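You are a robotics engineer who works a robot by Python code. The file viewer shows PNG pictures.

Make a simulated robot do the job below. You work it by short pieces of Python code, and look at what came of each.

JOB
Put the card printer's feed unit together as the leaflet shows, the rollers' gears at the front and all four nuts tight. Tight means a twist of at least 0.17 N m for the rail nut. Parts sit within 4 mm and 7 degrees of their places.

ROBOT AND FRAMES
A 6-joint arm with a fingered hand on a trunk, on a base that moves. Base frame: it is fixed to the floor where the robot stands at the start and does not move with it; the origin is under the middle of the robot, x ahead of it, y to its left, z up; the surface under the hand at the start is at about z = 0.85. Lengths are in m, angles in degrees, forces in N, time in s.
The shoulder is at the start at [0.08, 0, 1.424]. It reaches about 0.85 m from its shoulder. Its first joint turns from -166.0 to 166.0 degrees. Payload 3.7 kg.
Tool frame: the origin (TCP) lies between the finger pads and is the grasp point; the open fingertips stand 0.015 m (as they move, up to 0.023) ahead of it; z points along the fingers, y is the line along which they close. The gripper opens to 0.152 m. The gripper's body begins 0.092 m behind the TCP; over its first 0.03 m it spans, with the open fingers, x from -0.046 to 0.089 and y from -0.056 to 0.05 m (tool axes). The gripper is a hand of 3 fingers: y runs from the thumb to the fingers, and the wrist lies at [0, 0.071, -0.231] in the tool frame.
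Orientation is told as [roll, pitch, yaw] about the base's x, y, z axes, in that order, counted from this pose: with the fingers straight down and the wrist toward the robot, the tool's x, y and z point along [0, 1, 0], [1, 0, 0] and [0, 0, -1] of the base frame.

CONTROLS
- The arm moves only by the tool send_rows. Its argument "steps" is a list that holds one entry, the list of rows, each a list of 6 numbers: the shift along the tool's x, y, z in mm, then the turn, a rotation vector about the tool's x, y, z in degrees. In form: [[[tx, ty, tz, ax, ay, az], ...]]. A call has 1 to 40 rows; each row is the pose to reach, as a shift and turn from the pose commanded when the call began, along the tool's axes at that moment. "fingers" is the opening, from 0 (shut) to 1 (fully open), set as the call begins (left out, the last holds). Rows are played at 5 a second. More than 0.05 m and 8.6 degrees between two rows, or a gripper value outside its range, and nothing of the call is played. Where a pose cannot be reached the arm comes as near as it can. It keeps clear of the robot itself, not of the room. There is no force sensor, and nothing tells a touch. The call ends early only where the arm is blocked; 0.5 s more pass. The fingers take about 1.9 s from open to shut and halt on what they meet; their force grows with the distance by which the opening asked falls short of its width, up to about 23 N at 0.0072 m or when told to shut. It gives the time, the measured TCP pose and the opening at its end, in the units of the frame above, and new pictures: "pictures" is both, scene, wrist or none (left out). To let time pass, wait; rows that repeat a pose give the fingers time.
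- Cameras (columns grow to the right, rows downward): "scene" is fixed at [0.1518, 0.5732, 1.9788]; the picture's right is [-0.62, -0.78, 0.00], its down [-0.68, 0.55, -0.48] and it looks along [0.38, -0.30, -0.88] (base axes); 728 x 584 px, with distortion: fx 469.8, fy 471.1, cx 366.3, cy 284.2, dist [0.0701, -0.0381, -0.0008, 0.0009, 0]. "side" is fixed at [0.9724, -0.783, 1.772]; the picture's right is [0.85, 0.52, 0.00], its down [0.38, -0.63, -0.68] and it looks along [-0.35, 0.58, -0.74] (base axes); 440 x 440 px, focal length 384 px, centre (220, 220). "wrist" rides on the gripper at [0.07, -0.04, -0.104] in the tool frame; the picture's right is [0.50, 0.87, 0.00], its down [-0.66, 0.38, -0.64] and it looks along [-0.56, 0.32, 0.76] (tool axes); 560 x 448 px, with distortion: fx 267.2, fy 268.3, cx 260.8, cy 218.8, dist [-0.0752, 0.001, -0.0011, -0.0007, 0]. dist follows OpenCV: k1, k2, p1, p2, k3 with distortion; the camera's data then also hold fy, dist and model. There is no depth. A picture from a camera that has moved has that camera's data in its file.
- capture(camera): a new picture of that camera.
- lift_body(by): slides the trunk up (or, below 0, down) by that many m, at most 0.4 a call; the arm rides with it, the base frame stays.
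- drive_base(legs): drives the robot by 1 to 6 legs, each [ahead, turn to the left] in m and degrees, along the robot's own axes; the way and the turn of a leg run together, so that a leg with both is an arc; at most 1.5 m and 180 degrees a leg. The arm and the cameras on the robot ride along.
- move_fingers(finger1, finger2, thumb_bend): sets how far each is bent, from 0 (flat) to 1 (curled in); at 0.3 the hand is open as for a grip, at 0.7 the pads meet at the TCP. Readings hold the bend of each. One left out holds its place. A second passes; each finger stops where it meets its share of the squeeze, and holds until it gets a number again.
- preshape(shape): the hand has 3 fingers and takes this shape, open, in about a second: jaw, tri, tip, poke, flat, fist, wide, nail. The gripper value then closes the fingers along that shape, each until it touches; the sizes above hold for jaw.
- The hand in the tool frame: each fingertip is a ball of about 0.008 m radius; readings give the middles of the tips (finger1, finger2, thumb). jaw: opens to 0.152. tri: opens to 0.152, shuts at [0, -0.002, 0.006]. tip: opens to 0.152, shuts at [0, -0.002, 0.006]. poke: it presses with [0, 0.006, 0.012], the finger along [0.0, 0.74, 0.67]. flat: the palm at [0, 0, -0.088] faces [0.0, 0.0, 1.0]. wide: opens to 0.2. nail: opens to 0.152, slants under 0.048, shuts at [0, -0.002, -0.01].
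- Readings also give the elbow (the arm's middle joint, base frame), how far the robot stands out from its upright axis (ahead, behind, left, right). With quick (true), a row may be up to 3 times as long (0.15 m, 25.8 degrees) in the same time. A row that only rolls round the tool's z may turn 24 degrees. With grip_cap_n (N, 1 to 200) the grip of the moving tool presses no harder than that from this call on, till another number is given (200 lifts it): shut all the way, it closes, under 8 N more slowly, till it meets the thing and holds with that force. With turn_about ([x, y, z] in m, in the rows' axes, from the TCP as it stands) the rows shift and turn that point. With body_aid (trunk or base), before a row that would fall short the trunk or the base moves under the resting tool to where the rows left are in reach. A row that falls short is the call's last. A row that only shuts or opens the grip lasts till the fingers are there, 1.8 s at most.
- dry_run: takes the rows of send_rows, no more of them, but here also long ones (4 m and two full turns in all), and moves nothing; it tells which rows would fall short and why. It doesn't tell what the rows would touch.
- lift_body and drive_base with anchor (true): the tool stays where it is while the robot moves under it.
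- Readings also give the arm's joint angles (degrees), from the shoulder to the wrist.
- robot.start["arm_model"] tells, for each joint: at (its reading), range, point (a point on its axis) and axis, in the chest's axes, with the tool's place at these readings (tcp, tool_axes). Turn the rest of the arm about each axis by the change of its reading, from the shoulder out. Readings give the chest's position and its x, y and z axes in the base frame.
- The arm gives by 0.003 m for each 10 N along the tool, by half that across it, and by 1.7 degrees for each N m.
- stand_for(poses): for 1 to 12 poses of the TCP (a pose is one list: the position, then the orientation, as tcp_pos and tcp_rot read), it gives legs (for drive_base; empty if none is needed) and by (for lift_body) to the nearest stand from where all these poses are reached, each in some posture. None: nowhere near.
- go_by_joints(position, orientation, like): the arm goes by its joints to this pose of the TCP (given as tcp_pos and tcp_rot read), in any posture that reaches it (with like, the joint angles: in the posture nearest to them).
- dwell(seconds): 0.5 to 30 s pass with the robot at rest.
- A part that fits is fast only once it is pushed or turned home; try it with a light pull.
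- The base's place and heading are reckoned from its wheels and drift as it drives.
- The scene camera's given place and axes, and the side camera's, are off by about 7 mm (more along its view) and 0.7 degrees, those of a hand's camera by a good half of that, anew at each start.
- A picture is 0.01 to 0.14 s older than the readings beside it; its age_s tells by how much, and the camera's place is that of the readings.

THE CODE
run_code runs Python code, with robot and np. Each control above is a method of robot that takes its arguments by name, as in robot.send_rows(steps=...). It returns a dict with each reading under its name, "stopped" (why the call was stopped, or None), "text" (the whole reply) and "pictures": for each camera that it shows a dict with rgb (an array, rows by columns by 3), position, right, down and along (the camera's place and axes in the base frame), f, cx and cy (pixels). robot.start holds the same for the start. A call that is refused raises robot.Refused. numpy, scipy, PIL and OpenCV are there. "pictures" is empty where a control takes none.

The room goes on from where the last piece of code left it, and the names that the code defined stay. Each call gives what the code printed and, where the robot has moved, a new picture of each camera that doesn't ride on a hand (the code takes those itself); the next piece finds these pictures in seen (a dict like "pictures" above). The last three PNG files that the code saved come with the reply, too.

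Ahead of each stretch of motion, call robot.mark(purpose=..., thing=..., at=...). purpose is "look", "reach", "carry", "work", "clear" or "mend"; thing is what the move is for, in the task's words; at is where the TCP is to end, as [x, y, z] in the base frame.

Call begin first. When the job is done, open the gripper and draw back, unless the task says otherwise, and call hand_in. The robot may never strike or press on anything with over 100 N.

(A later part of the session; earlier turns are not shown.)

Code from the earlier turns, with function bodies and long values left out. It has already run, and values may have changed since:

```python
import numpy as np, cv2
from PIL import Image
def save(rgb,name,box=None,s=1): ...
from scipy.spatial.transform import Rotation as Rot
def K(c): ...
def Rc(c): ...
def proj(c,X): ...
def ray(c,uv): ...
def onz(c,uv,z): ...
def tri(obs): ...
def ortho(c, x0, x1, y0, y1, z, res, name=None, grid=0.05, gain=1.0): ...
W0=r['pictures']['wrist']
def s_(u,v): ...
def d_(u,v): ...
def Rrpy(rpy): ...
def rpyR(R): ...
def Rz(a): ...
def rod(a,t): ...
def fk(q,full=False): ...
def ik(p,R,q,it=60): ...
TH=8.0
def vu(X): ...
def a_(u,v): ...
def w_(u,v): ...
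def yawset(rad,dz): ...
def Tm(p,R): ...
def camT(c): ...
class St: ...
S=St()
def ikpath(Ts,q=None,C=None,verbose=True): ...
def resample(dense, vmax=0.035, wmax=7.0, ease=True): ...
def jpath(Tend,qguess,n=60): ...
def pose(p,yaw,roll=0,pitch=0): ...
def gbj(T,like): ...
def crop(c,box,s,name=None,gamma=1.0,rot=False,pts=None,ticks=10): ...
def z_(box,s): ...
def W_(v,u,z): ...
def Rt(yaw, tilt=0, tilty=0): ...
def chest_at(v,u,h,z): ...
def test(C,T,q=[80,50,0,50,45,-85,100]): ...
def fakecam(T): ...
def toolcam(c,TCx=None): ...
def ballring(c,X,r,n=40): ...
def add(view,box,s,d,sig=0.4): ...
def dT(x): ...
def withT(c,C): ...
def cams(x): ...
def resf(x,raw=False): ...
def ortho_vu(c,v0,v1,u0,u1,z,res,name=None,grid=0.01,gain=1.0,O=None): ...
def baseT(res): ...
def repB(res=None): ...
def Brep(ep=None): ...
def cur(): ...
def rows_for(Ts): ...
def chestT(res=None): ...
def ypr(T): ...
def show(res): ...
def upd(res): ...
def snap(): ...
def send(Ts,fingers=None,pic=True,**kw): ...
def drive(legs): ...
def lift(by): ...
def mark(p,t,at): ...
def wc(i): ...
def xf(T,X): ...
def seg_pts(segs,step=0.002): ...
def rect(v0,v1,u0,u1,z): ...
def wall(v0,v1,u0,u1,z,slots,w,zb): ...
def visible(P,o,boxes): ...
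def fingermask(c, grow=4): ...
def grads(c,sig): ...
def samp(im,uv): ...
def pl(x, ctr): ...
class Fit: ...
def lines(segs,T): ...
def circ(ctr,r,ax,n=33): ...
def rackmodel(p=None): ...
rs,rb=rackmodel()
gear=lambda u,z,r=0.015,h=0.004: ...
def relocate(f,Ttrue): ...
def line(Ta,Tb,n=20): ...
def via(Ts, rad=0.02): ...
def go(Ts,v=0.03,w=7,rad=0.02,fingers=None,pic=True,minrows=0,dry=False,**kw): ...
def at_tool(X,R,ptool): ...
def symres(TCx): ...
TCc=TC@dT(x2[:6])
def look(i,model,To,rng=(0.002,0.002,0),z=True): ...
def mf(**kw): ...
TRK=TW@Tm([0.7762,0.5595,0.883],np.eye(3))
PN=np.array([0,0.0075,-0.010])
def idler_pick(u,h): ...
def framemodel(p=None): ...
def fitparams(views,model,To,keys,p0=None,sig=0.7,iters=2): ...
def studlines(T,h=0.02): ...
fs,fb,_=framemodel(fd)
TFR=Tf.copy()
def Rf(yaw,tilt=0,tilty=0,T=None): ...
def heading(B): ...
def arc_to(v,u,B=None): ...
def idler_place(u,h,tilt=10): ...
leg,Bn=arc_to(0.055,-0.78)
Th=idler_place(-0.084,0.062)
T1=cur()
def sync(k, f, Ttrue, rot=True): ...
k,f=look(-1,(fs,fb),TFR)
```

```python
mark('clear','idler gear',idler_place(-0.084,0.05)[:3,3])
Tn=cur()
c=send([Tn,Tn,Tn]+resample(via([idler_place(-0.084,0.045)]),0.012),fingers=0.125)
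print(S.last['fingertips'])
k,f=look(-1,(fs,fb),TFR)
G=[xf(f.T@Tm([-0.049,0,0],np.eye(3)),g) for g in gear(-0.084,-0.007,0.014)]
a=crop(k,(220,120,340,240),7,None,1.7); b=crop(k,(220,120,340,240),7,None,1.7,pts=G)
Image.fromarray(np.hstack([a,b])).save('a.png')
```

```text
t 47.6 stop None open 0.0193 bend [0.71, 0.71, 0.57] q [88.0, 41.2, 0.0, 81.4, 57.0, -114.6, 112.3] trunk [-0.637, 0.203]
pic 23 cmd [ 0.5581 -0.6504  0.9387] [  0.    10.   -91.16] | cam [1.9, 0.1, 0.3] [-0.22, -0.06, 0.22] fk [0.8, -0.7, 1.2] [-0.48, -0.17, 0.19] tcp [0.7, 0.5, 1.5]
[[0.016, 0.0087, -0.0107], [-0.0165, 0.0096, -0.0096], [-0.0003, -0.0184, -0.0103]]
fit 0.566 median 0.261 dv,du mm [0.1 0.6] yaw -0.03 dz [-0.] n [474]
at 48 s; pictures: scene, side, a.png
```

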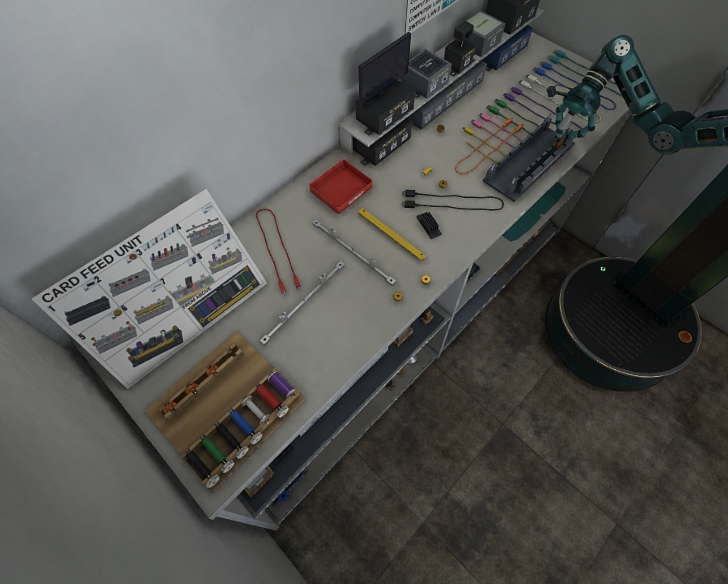

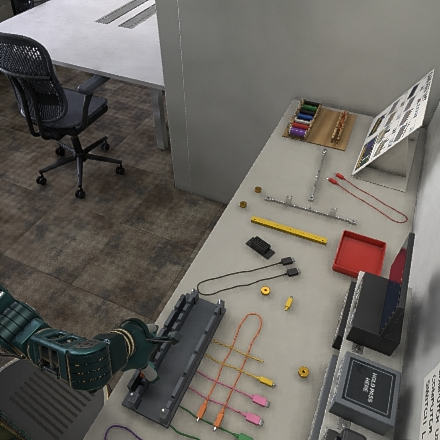

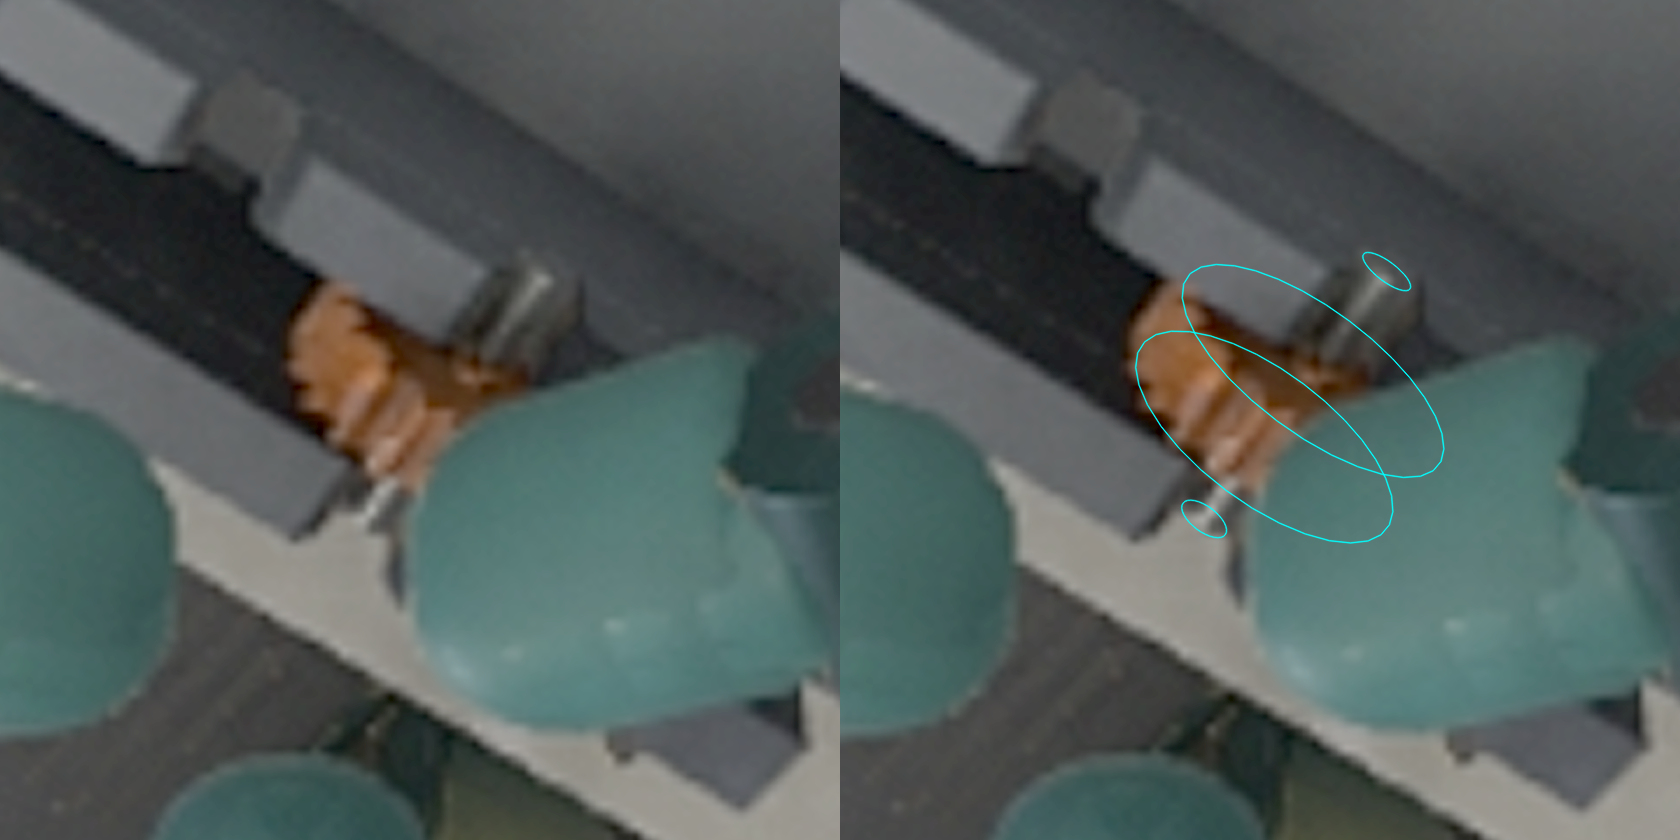

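```python
RK=(rs,rb); FR=(fs,fb)
def idler_pick(u,h,tilt=10): return at_tool(xf(TRK,[0,u,h]),Rf(-90,tilt,0,TRK),PN)
def travel(Th,stand,up=0.0,v=0.03,fingers=None,rad=0.03,**kw):
    leg,Bn=arc_to(*stand); print('leg',np.round(leg,3),'heading',round(heading(Bn)-TH,1))
    T1=cur(); T1[2,3]+=up
    go(([T1] if up else [])+[S.B@np.linalg.inv(Bn)@Th],v=v,rad=rad,pic=False,fingers=fingers,**kw)
    drive([leg]); snap()
def locate(model,T,rng=(0.002,0.002,0),minscore=0.45):
    k,f=look(-1,model,T,rng); sc=f.score(f.M,0.7)
    if sc<minscore or abs(f.x[3])>0.005:
        crop(k,(0,0,560,448),2.5,'bad.png',1.5,pts=lines(model[0],f.T)); raise Exception('poor fit')
    sync(k,f,T); return k,f
WIDE=(0.026,0.026,1.5)
def fetch_idler(u,stand,tilt=10):
    mark('reach','idler gear',idler_pick(u,0.005,tilt)[:3,3])
    travel(idler_pick(u,0.07,tilt),stand)
    locate(RK,TRK,WIDE)
    go([idler_pick(u,0.02,tilt)],v=0.018)
    locate(RK,TRK)
    go([idler_pick(u,0.0052,tilt)],v=0.006)
    a=crop(wc(-1),(210,150,330,260),5,None,1.8)
    send([cur()],fingers=0,grip_cap_n=5); print(S.last['fingertips'])
    b=crop(wc(-1),(210,150,330,260),5,None,1.8)
    mark('carry','idler gear',idler_pick(u,0.03,tilt)[:3,3])
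    go([idler_pick(u,0.03,tilt)],v=0.008); print(S.last['fingertips'])
    c=crop(wc(-1),(210,130,330,240),5,None,1.8)
    Image.fromarray(np.hstack([a,b,c])).save('a.png')
fetch_idler(-0.03,(0.2,0.32))
```

```text
leg [1.103 4.276] heading 84.6
ik worst 0.0000 min [  82.   43.   47.   50. -113.  104.] max [ 87.  58.  78.  56. -97. 112.] end [ 82.  58.  47.  50. -97. 104.]
t 49.1 stop None open 0.0193 bend [0.71, 0.71, 0.57] q [81.5, 58.5, 0.0, 46.1, 50.5, -97.4, 103.1] trunk [-0.637, 0.203]
t 54.9 stop None open 0.0193 bend [0.71, 0.71, 0.57] q [81.6, 58.3, 0.0, 46.4, 50.5, -97.4, 103.1] trunk [-0.637, 0.203]
base [0.1977 0.315  0.    ] 85.2 [0.1557, 0.3418, 91.7]
pic 24 cmd [0.7716 0.5394 0.9445] [  0.    10.   -89.42] | cam [1.6, -0.6, -0.2] [0.12, -0.05, 0.45] fk [0.8, -0.4, 0.5] [0.06, 0.0, 0.31] tcp [0.3, -0.1, 0.7]
fit 0.511 median 0.213 dv,du mm [-0.8 -3. ] yaw 0.26 dz [-0.9] n [425]
base [0.1972 0.3204 0.    ] 84.94 object seen higher by mm -0.9
sync shift mm [ 0.8 -0.3  1. ] [ 0.09 -0.02  0.38]
ik worst 0.0000 min [ 82.  58.  35.  50. -96.  95.] max [ 82.  59.  45.  50. -90. 102.] end [ 82.  59.  35.  50. -90.  95.]
t 56.2 stop None open 0.0193 bend [0.71, 0.71, 0.57] q [82.0, 58.7, 0.0, 34.6, 49.9, -90.1, 94.3] trunk [-0.637, 0.203]
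pic 25 cmd [0.7762 0.5386 0.8945] [  0.  10. -90.] | cam [1.3, -0.4, -0.2] [0.27, 0.12, 0.19] fk [0.4, 0.3, 0.2] [0.04, 0.03, 0.25] tcp [0.7, 0.3, -0.9]
fit 0.47 median 0.249 dv,du mm [1.4 0.7] yaw -0.03 dz [1.6] n [385]
base [0.1959 0.3195 0.    ] 84.97 object seen higher by mm 1.6
sync shift mm [ 0.6 -0.  -1.6] [0.15 0.07 0.22]
ik worst 0.0000 min [ 82.  59.  28.  50. -89.  91.] max [ 82.  60.  33.  50. -87.  93.] end [ 82.  60.  28.  50. -87.  91.]
t 57.6 stop None open 0.0194 bend [0.71, 0.71, 0.57] q [82.0, 60.1, 0.0, 28.7, 50.0, -86.8, 91.2] trunk [-0.637, 0.203]
pic 26 cmd [0.7762 0.5386 0.8797] [  0.  10. -90.] | cam [0.9, -0.5, 0.6] [0.07, 0.09, -0.17] fk [0.0, -0.5, 2.0] [0.05, 0.0, -0.25] tcp [-0.0, -0.1, 1.3]
t 59.1 stop None open 0.0047 bend [0.73, 0.72, 0.91] q [82.0, 60.0, 0.0, 28.8, 50.0, -86.8, 91.2] trunk [-0.637, 0.203]
pic 27 cmd [0.7762 0.5386 0.8797] [  0.  10. -90.] | cam [0.8, -0.5, 0.5] [0.07, 0.08, -0.18] fk [-0.0, -0.2, 1.5] [0.05, 0.0, -0.25] tcp [-0.2, -0.1, 1.1]
[[0.0112, 0.0062, -0.0105], [-0.0125, 0.007, -0.0094], [0.0001, -0.0072, -0.0106]]
ik worst 0.0000 min [ 82.  59.  29.  50. -91.  91.] max [ 82.  60.  36.  50. -87.  96.] end [ 82.  59.  36.  50. -91.  96.]
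t 60.4 stop None open 0.0047 bend [0.73, 0.72, 0.92] q [82.0, 58.9, 0.0, 36.7, 49.9, -91.1, 96.3] trunk [-0.637, 0.203]
pic 28 cmd [0.7762 0.5386 0.9045] [  0.  10. -90.] | cam [-0.5, -0.1, -0.1] [0.11, 0.05, -0.28] fk [0.1, -0.9, 1.9] [-0.08, -0.01, -0.24] tcp [-1.2, -0.6, 1.6]
[[0.0112, 0.0062, -0.0105], [-0.0125, 0.007, -0.0094], [0.0, -0.007, -0.0118]]
at 60 s; pictures: scene, side, a.png
```

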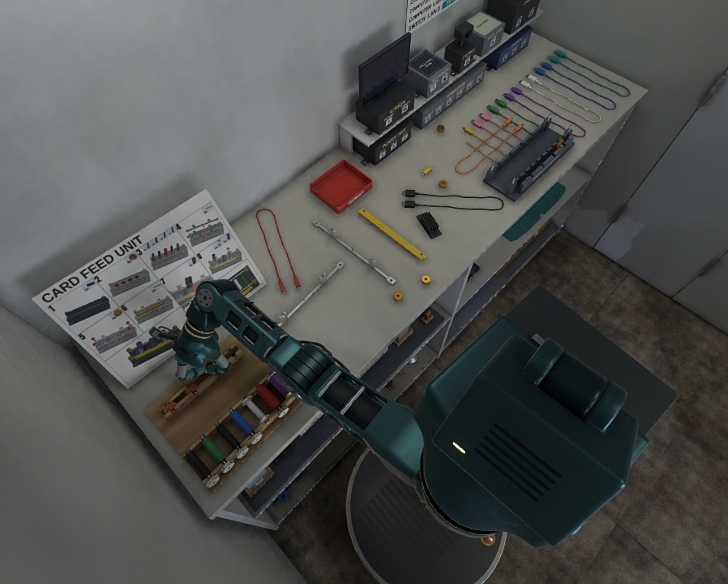

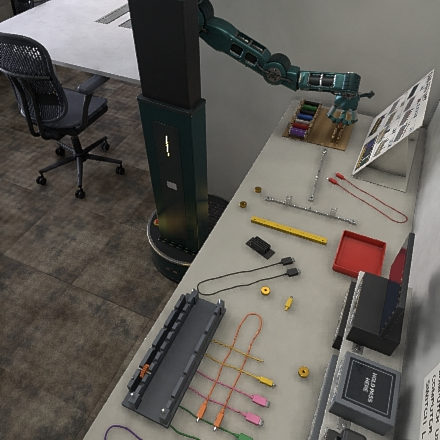

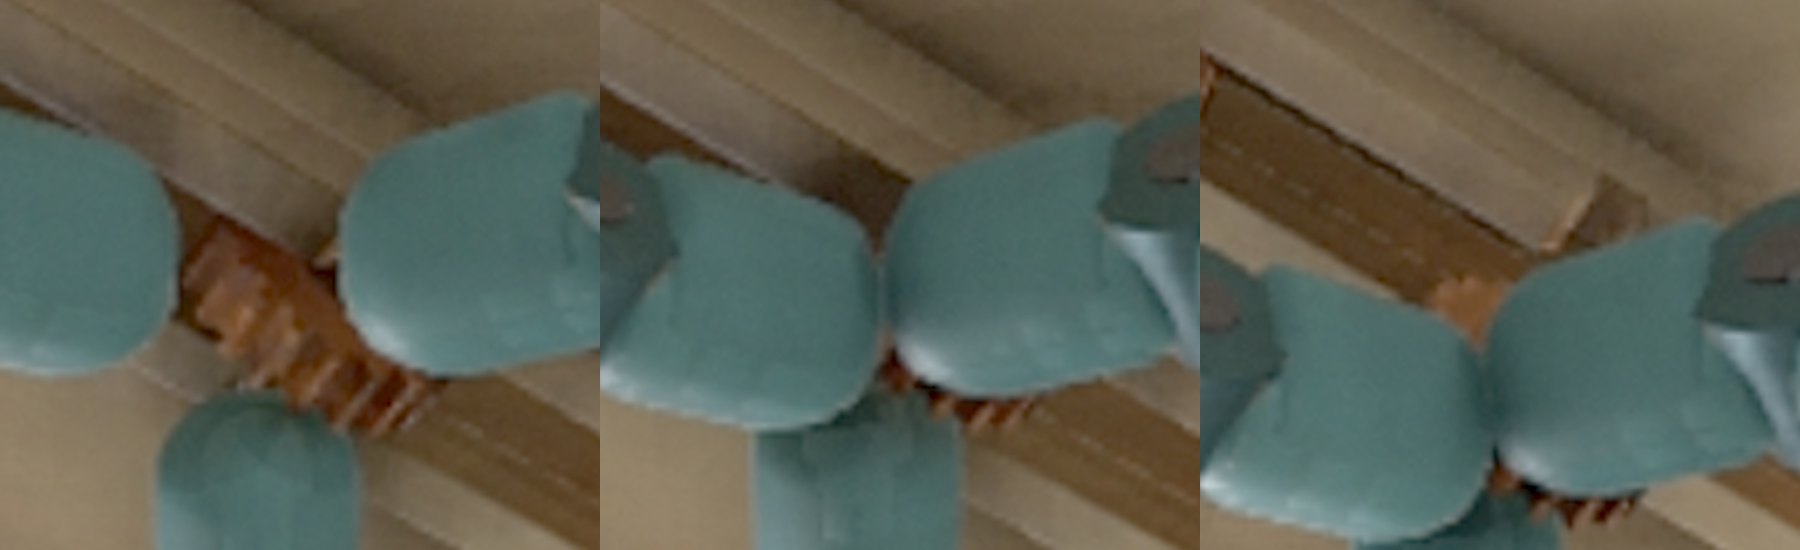

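```python
def put_idler(u,stand,tilt=10):
    mark('carry','idler gear',idler_place(u,0.0075,tilt)[:3,3])
    travel(idler_place(u,0.06,tilt),stand,up=0.035,v=0.025)
    locate(FR,TFR,WIDE)
    go([idler_place(u,0.031,tilt)],v=0.015)
    k,f=locate(FR,TFR); a=crop(k,(210,130,330,250),5,None,1.7)
    go([idler_place(u,0.0072,tilt)],v=0.006)
    k,f=look(-1,FR,TFR); b=crop(k,(210,130,330,250),5,None,1.7)
    d=xf(np.linalg.inv(f.T),xf(k['Tw'],PN))-[-0.049,u,0]; print('pinch rel slot',np.round(d*1e3,1))
    if d[2]>0.0095:
        Image.fromarray(np.hstack([a,b])).save('a.png'); raise Exception('not down')
    mark('clear','idler gear',idler_place(u,0.045,tilt)[:3,3])
    Tn=cur(); send([Tn,Tn,Tn]+resample(via([idler_place(u,0.045,tilt)]),0.012),fingers=0.125)
    k,f=look(-1,FR,TFR)
    G=[xf(f.T@Tm([-0.049,0,0],np.eye(3)),g) for g in gear(u,-0.007,0.014)]
    Image.fromarray(np.hstack([a,b,crop(k,(220,110,340,230),5,None,1.7,pts=G)])).save('a.png')
put_idler(-0.028,(0.055,-0.775))
```

```text
leg [-1.104 -4.605] heading 80.4
ik worst 0.0000 min [  81.   42.   39.   50. -112.   98.] max [ 82.  59.  83.  55. -93. 118.] end [  81.   42.   83.   55. -112.  118.]
t 62.1 stop None open 0.0047 bend [0.73, 0.72, 0.92] q [81.3, 41.5, 0.0, 84.4, 55.4, -111.4, 118.8] trunk [-0.637, 0.203]
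t 67.6 stop None open 0.0047 bend [0.73, 0.72, 0.92] q [81.3, 41.6, 0.0, 84.1, 55.4, -111.4, 118.8] trunk [-0.637, 0.203]
base [ 0.0587 -0.7731  0.    ] 80.72 [0.1518, -0.7541, 87.6]
pic 29 cmd [ 0.5618 -0.5894  0.9537] [  0.    10.   -90.79] | cam [3.4, 1.5, -0.7] [-0.29, 0.02, -0.29] fk [-0.0, 0.8, 0.7] [-0.38, -0.1, -0.37] tcp [0.9, 0.5, 0.2]
fit 0.526 median 0.186 dv,du mm [-0.6  1.2] yaw 0.39 dz [-0.2] n [582]
base [ 0.0579 -0.7706  0.    ] 80.33 object seen higher by mm -0.2
sync shift mm [1.1 0.8 0.2] [-0.34 -0.04 -0.33]
ik worst 0.0000 min [  81.   39.   82.   54. -111.  115.] max [  82.   41.   83.   55. -110.  118.] end [  82.   39.   82.   54. -110.  115.]
t 68.9 stop None open 0.0047 bend [0.73, 0.72, 0.92] q [81.9, 39.3, 0.0, 81.8, 54.5, -109.7, 114.3] trunk [-0.637, 0.203]
pic 30 cmd [ 0.5593 -0.5945  0.9247] [  0.    10.   -91.16] | cam [0.6, 1.0, 0.3] [-0.18, 0.03, 0.15] fk [-0.8, -0.0, 0.6] [-0.21, -0.07, 0.23] tcp [0.3, -1.2, 0.2]
fit 0.529 median 0.227 dv,du mm [-0.5  0. ] yaw -0.12 dz [-0.3] n [508]
base [ 0.0588 -0.7718  0.    ] 80.45 object seen higher by mm -0.3
sync shift mm [-0.1  0.3  0.7] [-0.19 -0.02  0.19]
ik worst 0.0000 min [  82.   38.   79.   53. -109.  111.] max [  82.   39.   82.   54. -107.  114.] end [  82.   38.   79.   53. -107.  111.]
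t 70.3 stop None open 0.0048 bend [0.73, 0.73, 0.92] q [82.0, 37.7, 0.0, 79.6, 53.3, -107.0, 111.2] trunk [-0.637, 0.203]
pic 31 cmd [ 0.5593 -0.5945  0.9009] [  0.    10.   -91.16] | cam [-0.2, -2.5, 0.8] [-0.33, 0.03, -0.21] fk [-1.4, -2.0, 1.5] [-0.37, -0.12, -0.24] tcp [-1.3, -0.9, 0.7]
fit 0.542 median 0.276 dv,du mm [1.2 0. ] yaw 0.09 dz [-0.] n [337]
pinch rel slot [ 0.1 -0.7  8. ]
t 73.1 stop None open 0.0192 bend [0.71, 0.71, 0.57] q [82.1, 40.2, 0.0, 83.0, 55.3, -110.7, 116.7] trunk [-0.637, 0.203]
pic 32 cmd [ 0.5593 -0.5945  0.9387] [  0.    10.   -91.16] | cam [-0.6, 0.5, -1.6] [0.25, -0.11, -0.24] fk [-1.7, -0.4, -0.3] [0.14, -0.26, -0.27] tcp [-0.4, 0.3, -0.7]
fit 0.523 median 0.284 dv,du mm [ 0.5 -0.4] yaw 0.04 dz [0.2] n [533]
at 73 s; pictures: scene, side, a.png
```

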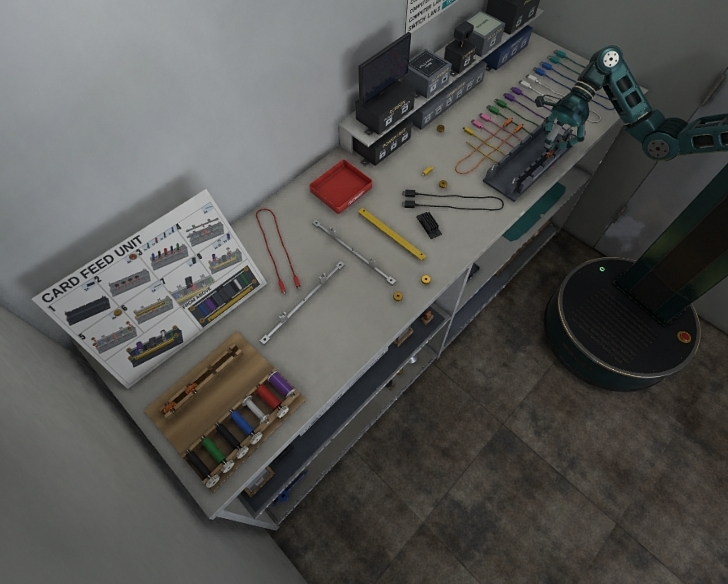

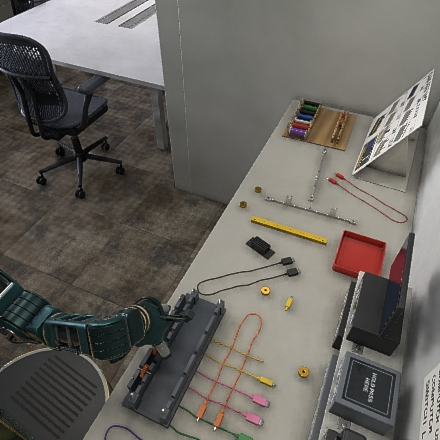

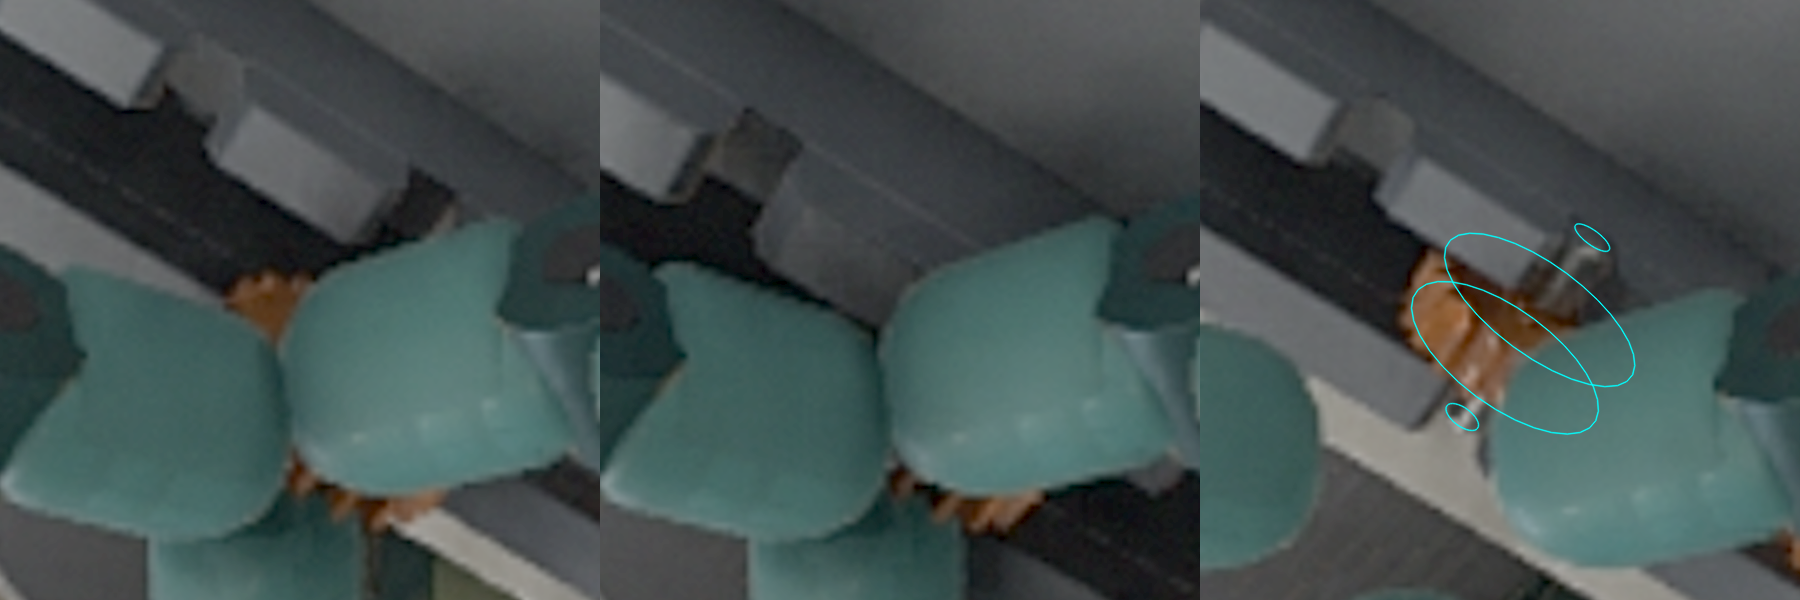

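```python
fetch_idler(0.03,(0.202,0.37))
```

```text
leg [1.151 4.796] heading 85.2
ik worst 0.0000 min [  81.   42.   48.   50. -109.  104.] max [ 82.  58.  80.  54. -97. 115.] end [ 81.  58.  48.  50. -97. 104.]
t 74.5 stop None open 0.0191 bend [0.71, 0.71, 0.57] q [81.4, 58.0, 0.0, 47.0, 50.1, -96.6, 104.3] trunk [-0.637, 0.203]
t 80.5 stop None open 0.0191 bend [0.71, 0.71, 0.57] q [81.4, 57.9, 0.0, 47.1, 50.1, -96.5, 104.3] trunk [-0.637, 0.203]
base [0.2029 0.3671 0.    ] 85.44 [0.1521, 0.3937, 92.5]
pic 33 cmd [0.7763 0.5976 0.9445] [  0.    10.   -89.81] | cam [-1.7, -1.1, -2.0] [0.22, 0.22, -0.26] fk [-1.5, -1.2, -0.6] [0.08, 0.16, -0.4] tcp [-2.1, 0.4, -0.1]
fit 0.546 median 0.233 dv,du mm [ 0.3 -3. ] yaw 0.13 dz [0.6] n [315]
base [0.2021 0.3712 0.    ] 85.31 object seen higher by mm 0.6
sync shift mm [-1.1 -0.8 -1.5] [ 0.15  0.19 -0.33]
ik worst 0.0000 min [ 81.  57.  38.  50. -96.  97.] max [ 81.  58.  46.  50. -91. 103.] end [ 81.  57.  38.  50. -91.  97.]
t 81.7 stop None open 0.0191 bend [0.71, 0.71, 0.57] q [81.4, 56.9, 0.0, 38.5, 49.7, -90.5, 97.0] trunk [-0.637, 0.203]
pic 34 cmd [0.7762 0.5986 0.8945] [  0.  10. -90.] | cam [0.2, 0.0, -1.3] [0.31, 0.1, -0.2] fk [0.2, 0.6, -0.0] [0.24, 0.16, -0.22] tcp [0.0, -0.8, 0.6]
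fit 0.487 median 0.287 dv,du mm [ 0.4 -0.2] yaw 0.11 dz [0.8] n [214]
base [0.2013 0.3723 0.    ] 85.2 object seen higher by mm 0.8
sync shift mm [ 0.1  0.2 -1.3] [ 0.28  0.13 -0.21]
ik worst 0.0000 min [ 81.  57.  34.  50. -90.  93.] max [ 81.  58.  37.  50. -88.  96.] end [ 81.  58.  34.  50. -88.  93.]
t 82.8 stop None open 0.0192 bend [0.71, 0.71, 0.57] q [81.6, 57.3, 0.0, 34.7, 50.1, -88.5, 93.7] trunk [-0.637, 0.203]
pic 35 cmd [0.7762 0.5986 0.8797] [  0.  10. -90.] | cam [0.7, -0.4, 1.2] [-0.06, -0.12, 0.23] fk [-0.3, 0.1, 2.0] [-0.11, -0.23, 0.09] tcp [0.0, -0.5, 2.4]
t 84.1 stop None open 0.0033 bend [0.73, 0.73, 0.91] q [81.6, 57.3, 0.0, 34.8, 50.1, -88.5, 93.7] trunk [-0.637, 0.203]
pic 36 cmd [0.7762 0.5986 0.8797] [  0.  10. -90.] | cam [0.8, -0.5, 0.8] [-0.1, -0.11, 0.22] fk [-0.3, -0.3, 2.4] [-0.21, -0.24, 0.09] tcp [0.2, -0.5, 2.0]
[[0.0115, 0.0068, -0.0089], [-0.0123, 0.0066, -0.0093], [-0.0002, -0.0058, -0.0126]]
ik worst 0.0000 min [ 81.  57.  35.  50. -92.  94.] max [ 81.  57.  40.  50. -89.  98.] end [ 81.  57.  40.  50. -92.  98.]
t 85.5 stop None open 0.0034 bend [0.73, 0.73, 0.92] q [81.6, 57.1, 0.0, 40.7, 50.1, -92.1, 98.0] trunk [-0.637, 0.203]
pic 37 cmd [0.7762 0.5986 0.9045] [  0.  10. -90.] | cam [0.3, -1.0, 2.2] [-0.23, -0.25, 0.1] fk [-0.2, -1.3, 2.8] [-0.31, -0.23, 0.09] tcp [0.8, -2.9, 2.8]
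[[0.0115, 0.0068, -0.0089], [-0.0113, 0.0069, -0.0088], [-0.0002, -0.0058, -0.0126]]
at 86 s; pictures: scene, side, a.png
```

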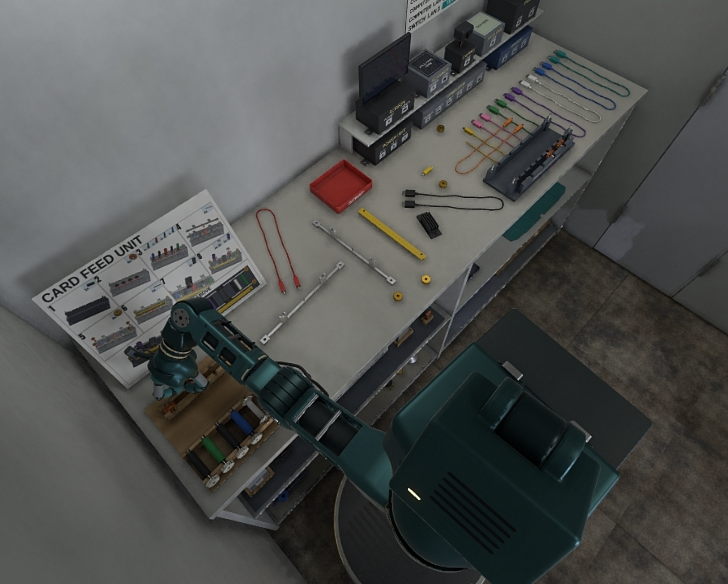

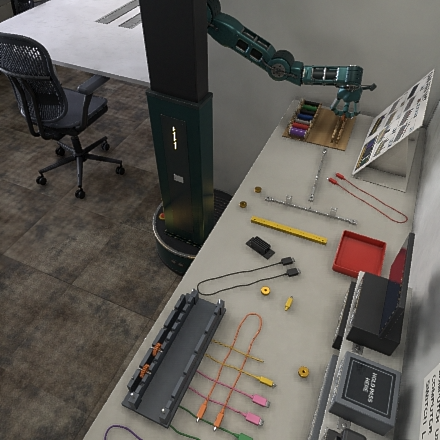

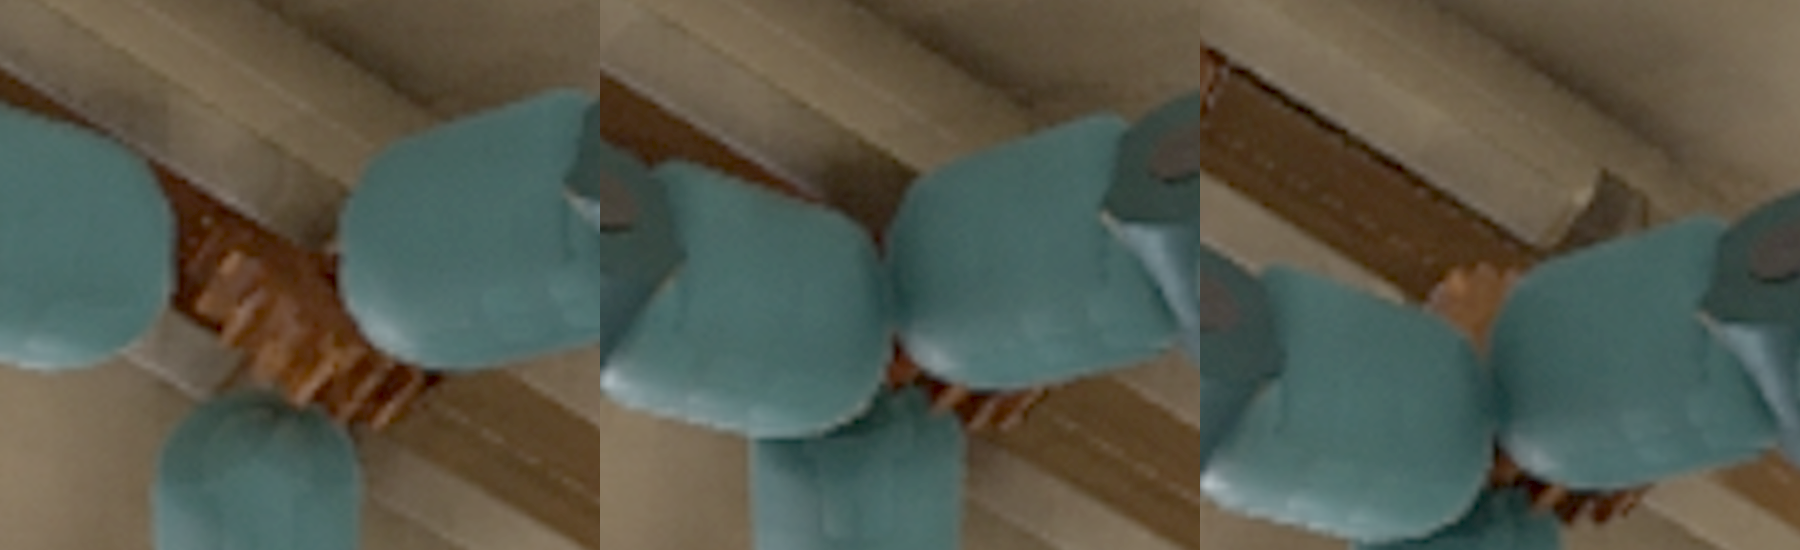

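```python
put_idler(0.028,(0.06,-0.73))
```

```text
leg [-1.112 -5.015] heading 80.2
ik worst 0.0000 min [  80.   41.   43.   50. -111.  100.] max [ 81.  57.  84.  55. -94. 120.] end [  80.   41.   84.   55. -111.  120.]
t 87.1 stop None open 0.0034 bend [0.73, 0.73, 0.92] q [80.0, 41.0, 0.0, 85.5, 55.3, -111.1, 119.5] trunk [-0.637, 0.203]
t 92.7 stop None open 0.0034 bend [0.73, 0.73, 0.92] q [80.1, 41.1, 0.0, 85.2, 55.3, -111.1, 119.5] trunk [-0.637, 0.203]
base [ 0.0594 -0.7378  0.    ] 80.94 [0.1522, -0.7228, 88.1]
pic 38 cmd [ 0.5573 -0.5397  0.9537] [ -0.   10.  -90.4] | cam [1.6, -1.8, 0.4] [-0.53, -0.13, -0.02] fk [-1.8, -0.6, 1.1] [-0.6, -0.21, -0.05] tcp [-2.2, -2.4, 1.2]
fit 0.5 median 0.183 dv,du mm [-7.   7.3] yaw 0.29 dz [-0.2] n [574]
base [ 0.0654 -0.7424  0.    ] 80.65 object seen higher by mm -0.2
sync shift mm [-0.1 -0.8  0.7] [-0.56 -0.17 -0.04]
ik worst 0.0000 min [  79.   38.   84.   53. -110.  117.] max [  80.   41.   85.   55. -108.  119.] end [  79.   38.   84.   53. -108.  117.]
t 94.2 stop None open 0.0034 bend [0.73, 0.73, 0.92] q [79.1, 38.5, 0.0, 83.4, 53.7, -108.0, 117.1] trunk [-0.637, 0.203]
pic 39 cmd [ 0.5604 -0.5385  0.9247] [  0.    10.   -91.16] | cam [-0.1, -1.2, 0.5] [0.25, -0.01, 0.04] fk [-1.9, -0.5, 0.7] [0.15, -0.09, -0.04] tcp [-1.5, -0.2, 0.4]
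fit 0.494 median 0.291 dv,du mm [0.3 0.1] yaw -0.01 dz [-0.1] n [480]
base [ 0.0651 -0.7426  0.    ] 80.66 object seen higher by mm -0.1
sync shift mm [-0.7 -0.6  0.5] [ 0.2  -0.05  0.  ]
ik worst 0.0000 min [  79.   37.   81.   52. -108.  114.] max [  79.   38.   83.   53. -105.  117.] end [  79.   37.   81.   52. -105.  114.]
t 95.7 stop None open 0.0039 bend [0.73, 0.73, 0.92] q [78.9, 36.7, 0.0, 81.6, 52.3, -105.6, 113.9] trunk [-0.637, 0.203]
pic 40 cmd [ 0.5604 -0.5385  0.9009] [  0.    10.   -91.16] | cam [-0.1, -0.6, 0.6] [-0.24, 0.25, 0.0] fk [-1.8, 0.1, 1.1] [-0.21, 0.22, -0.13] tcp [-1.7, 0.5, 0.8]
fit 0.491 median 0.234 dv,du mm [ 0.8 -0.3] yaw 0.04 dz [-0.2] n [355]
pinch rel slot [-0.7 -0.3  8. ]
t 98.9 stop None open 0.0202 bend [0.71, 0.71, 0.57] q [78.8, 39.2, 0.0, 85.3, 53.9, -109.3, 119.2] trunk [-0.637, 0.203]
pic 41 cmd [ 0.5604 -0.5385  0.9387] [  0.    10.   -91.16] | cam [-1.5, 2.2, -0.7] [-0.07, 0.3, -0.02] fk [-1.0, 1.3, -0.1] [-0.14, 0.18, -0.09] tcp [-2.3, 0.8, -0.9]
fit 0.498 median 0.263 dv,du mm [-0.5 -0.5] yaw 0.0 dz [-0.3] n [518]
at 99 s; pictures: scene, side, a.png
```

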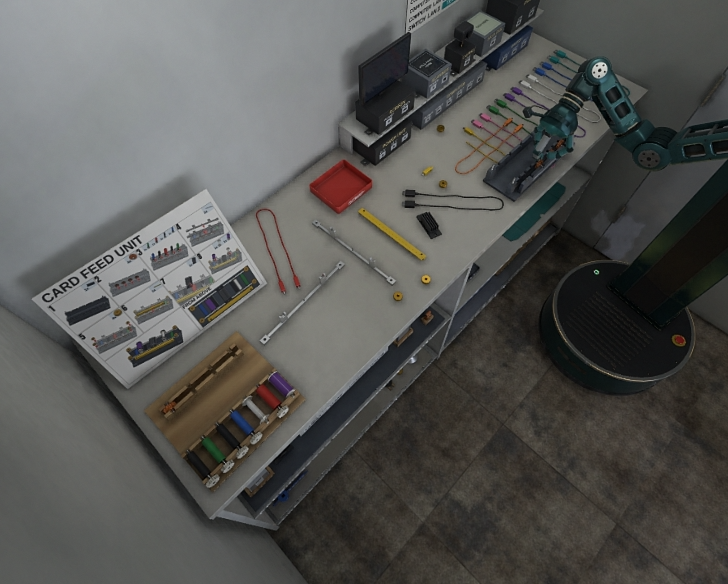

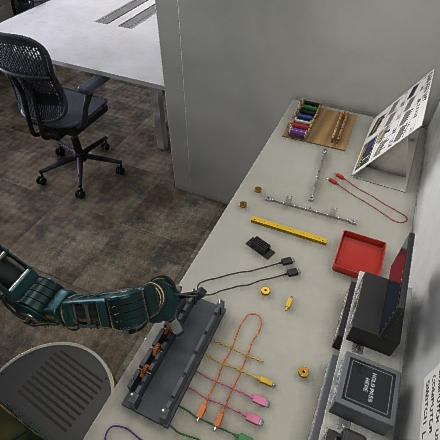

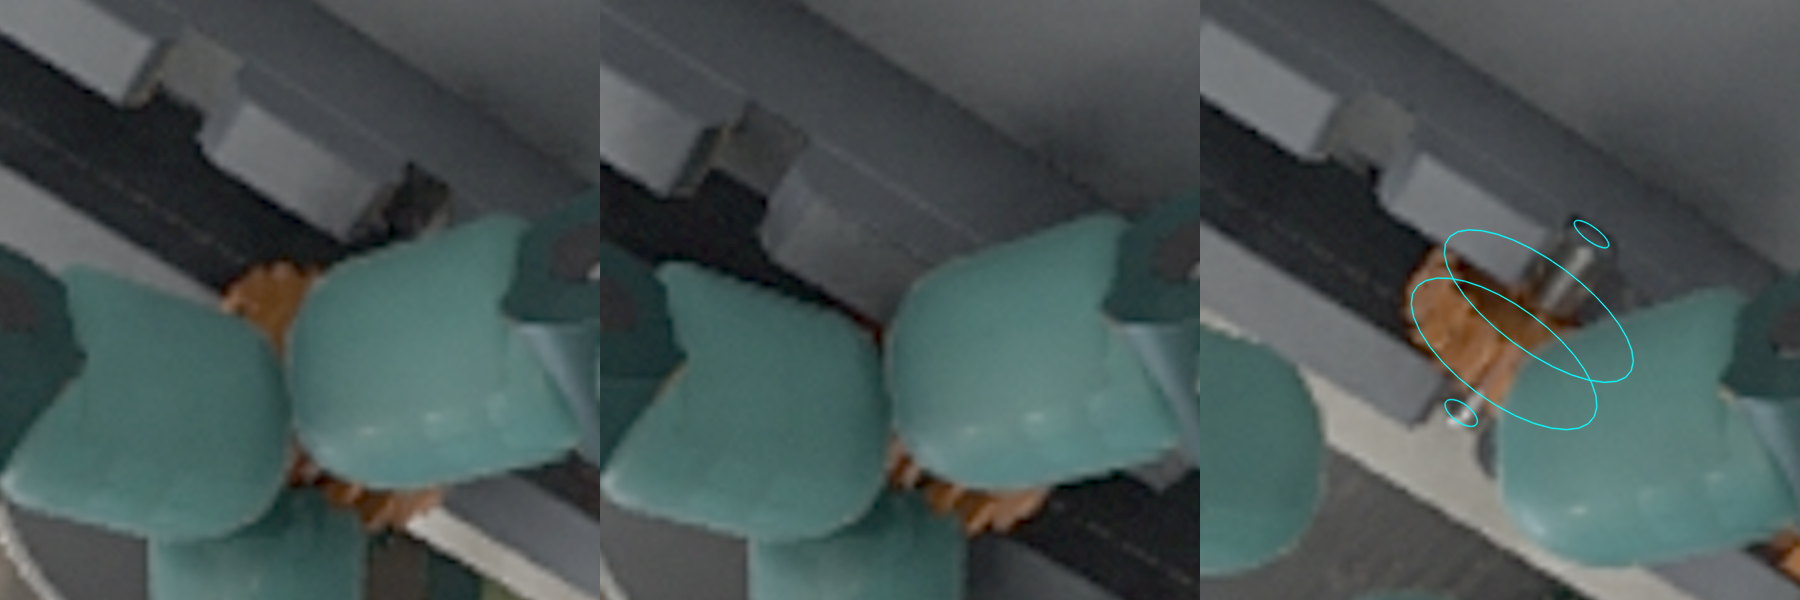

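```python
kt=toolcam(W0,TCc)
def onplane(c,uv,n,d):
    v=ray(c,uv);o=c['position'];return o+v*(d-o@n)/(v@n)
ex=np.array([1.,0,0])
def joints(uvs):
    return [np.round(onplane(kt,uv,ex,0.0108)*1e3,1)[1:] for uv in uvs]
print('open jaw',joints([(68.6,125.6),(45,195)]))
print('jaw r=21',joints([(70+525/4,130+200/4),(70+185/4,130+300/4)]))
print('nail r=23.5',joints([(168,169.2)]))
print('nail shut',joints([(545/2.6,492/2.6),(305/2.6,525/2.6)]))
crop(S.W[41],(60,130,300,330),5,'a.png',1.6)
```

```text
open jaw [array([-80.4, -20.1]), array([-69.2, -51.9])]
jaw r=21 [array([-32.9, -16.8]), array([-53.4, -45.8])]
nail r=23.5 [array([-45.5, -19.4])]
nail shut [array([-28.9, -20.1]), array([-53.6, -44.5])]
at 99 s; pictures: a.png
```

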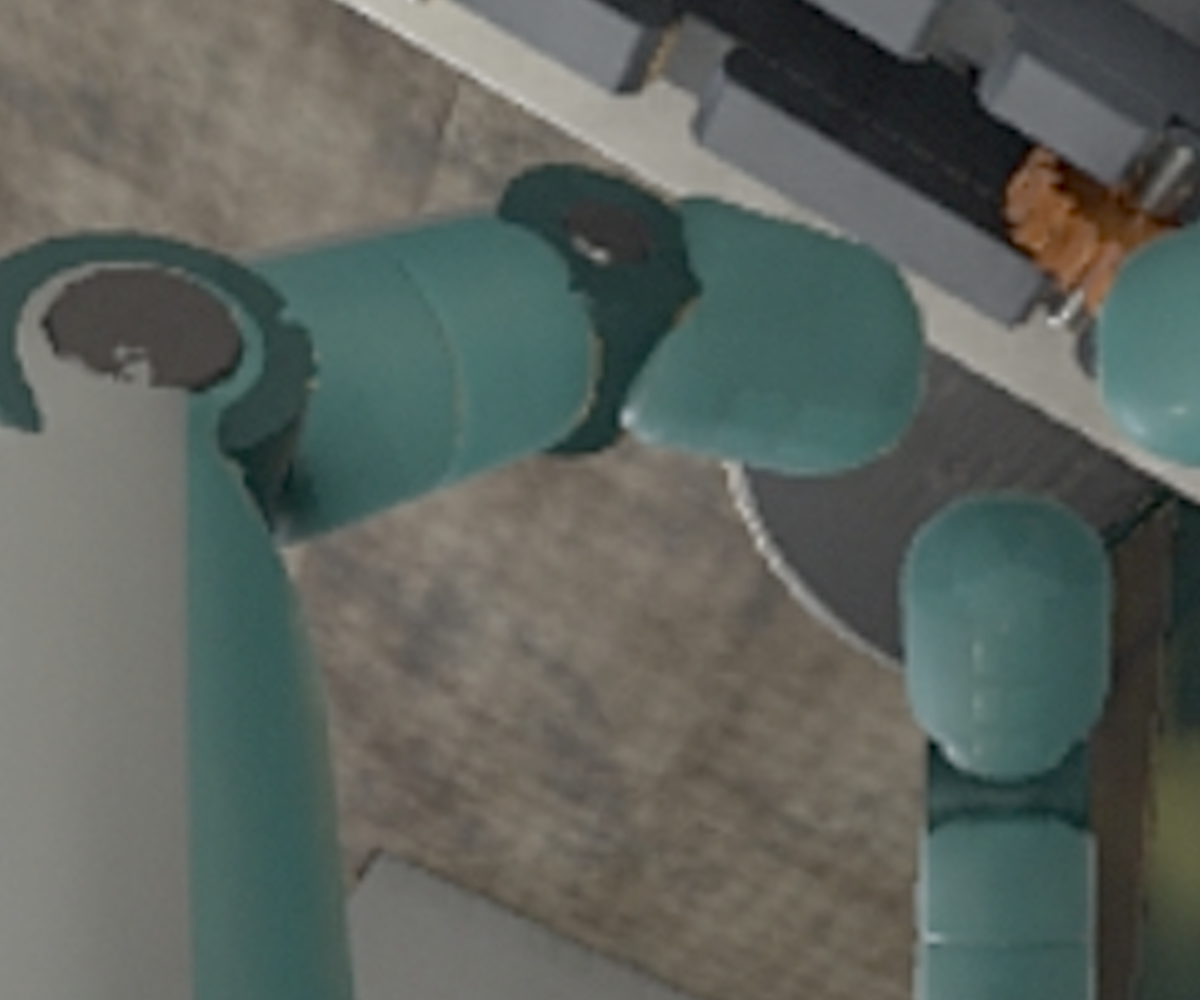

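```python
def rackmodel2(p=None):
    d=dict(g=0.007,t=0.008,w=0.011,zr=0.0,vf=-0.1125,vn=-0.1885,wr=0.011,zb=-0.031,bv=0.048,bu=0.139,bn=-0.222,ru=0.135); d.update(p or {})
    segs=[];boxes=[]
    for v0,v1 in [(-d['g']-d['t'],-d['g']),(d['g'],d['g']+d['t'])]:
        a,b=wall(v0,v1,-0.11,0.11,0,[-0.09,-0.03,0.03,0.09],d['w'],d['zb']);segs+=a;boxes+=b
    for vc in (d['vf'],d['vn']):
        a,b=wall(vc-0.004,vc+0.004,-d['ru'],d['ru'],d['zr'],np.arange(-3,4)*0.04,d['wr'],d['zb']);segs+=a;boxes+=b
    segs+=rect(d['bn'],d['bv'],-d['bu'],d['bu'],d['zb'])
    return segs,boxes,d
def aligned(i,model,T):
    k=wc(i); f=Fit([k],model[0],model[1],T).run((0.003,0.003,0.75),step=0.0015)
    M=T@np.linalg.inv(f.T); k2=withT(k,M@camT(k)); k2['Tw']=M@k['Tw']; return k2
RV=[aligned(i,RK,TRK) for i in (4,5,24,33)]
rd,Tr=fitparams(RV,rackmodel2,TRK,['g','t','w','zr','vf','vn','wr','zb','bv','bu','ru'],iters=3)
rs2,rb2,_=rackmodel2(rd)
a=crop(RV[1],(40,0,400,330),2.6,None,1.4,pts=lines(rs2,Tr)); b=crop(RV[3],(80,0,440,330),2.6,None,1.4,pts=lines(rs2,Tr))
Image.fromarray(np.hstack([a,b])).save('a.png')
```

```text
fit 0.548 median 0.348 dv,du mm [-1.5  0.6] yaw 0.05 dz [-1.2] n [824]
fit 0.567 median 0.305 dv,du mm [-0.8  0.7] yaw 0.03 dz [-0.7] n [707]
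fit 0.517 median 0.233 dv,du mm [-1.4 -0.7] yaw 0.02 dz [-0.9] n [415]
fit 0.545 median 0.289 dv,du mm [-0.4  0.2] yaw -0.08 dz [0.7] n [314]
0.497 [0.7761 0.5597 0.8826] 0.05 {'g': np.float64(6.86), 't': np.float64(8.07), 'w': np.float64(10.84), 'zr': np.float64(0.7), 'vf': np.float64(-112.29), 'vn': np.float64(-189.29), 'wr': np.float64(10.97), 'zb': np.float64(-28.54), 'bv': np.float64(48.92), 'bu': np.float64(138.95), 'ru': np.float64(135.45)}
0.4987 [0.7761 0.5597 0.8825] 0.05 {'g': np.float64(6.86), 't': np.float64(8.09), 'w': np.float64(10.83), 'zr': np.float64(0.87), 'vf': np.float64(-112.17), 'vn': np.float64(-189.33), 'wr': np.float64(10.98), 'zb': np.float64(-27.4), 'bv': np.float64(49.04), 'bu': np.float64(138.4), 'ru': np.float64(135.81)}
0.4985 [0.7761 0.5597 0.8825] 0.06 {'g': np.float64(6.86), 't': np.float64(8.09), 'w': np.float64(10.9), 'zr': np.float64(0.93), 'vf': np.float64(-112.16), 'vn': np.float64(-189.3), 'wr': np.float64(10.93), 'zb': np.float64(-27.06), 'bv': np.float64(49.08), 'bu': np.float64(138.23), 'ru': np.float64(135.87)}
at 99 s; pictures: a.png
```

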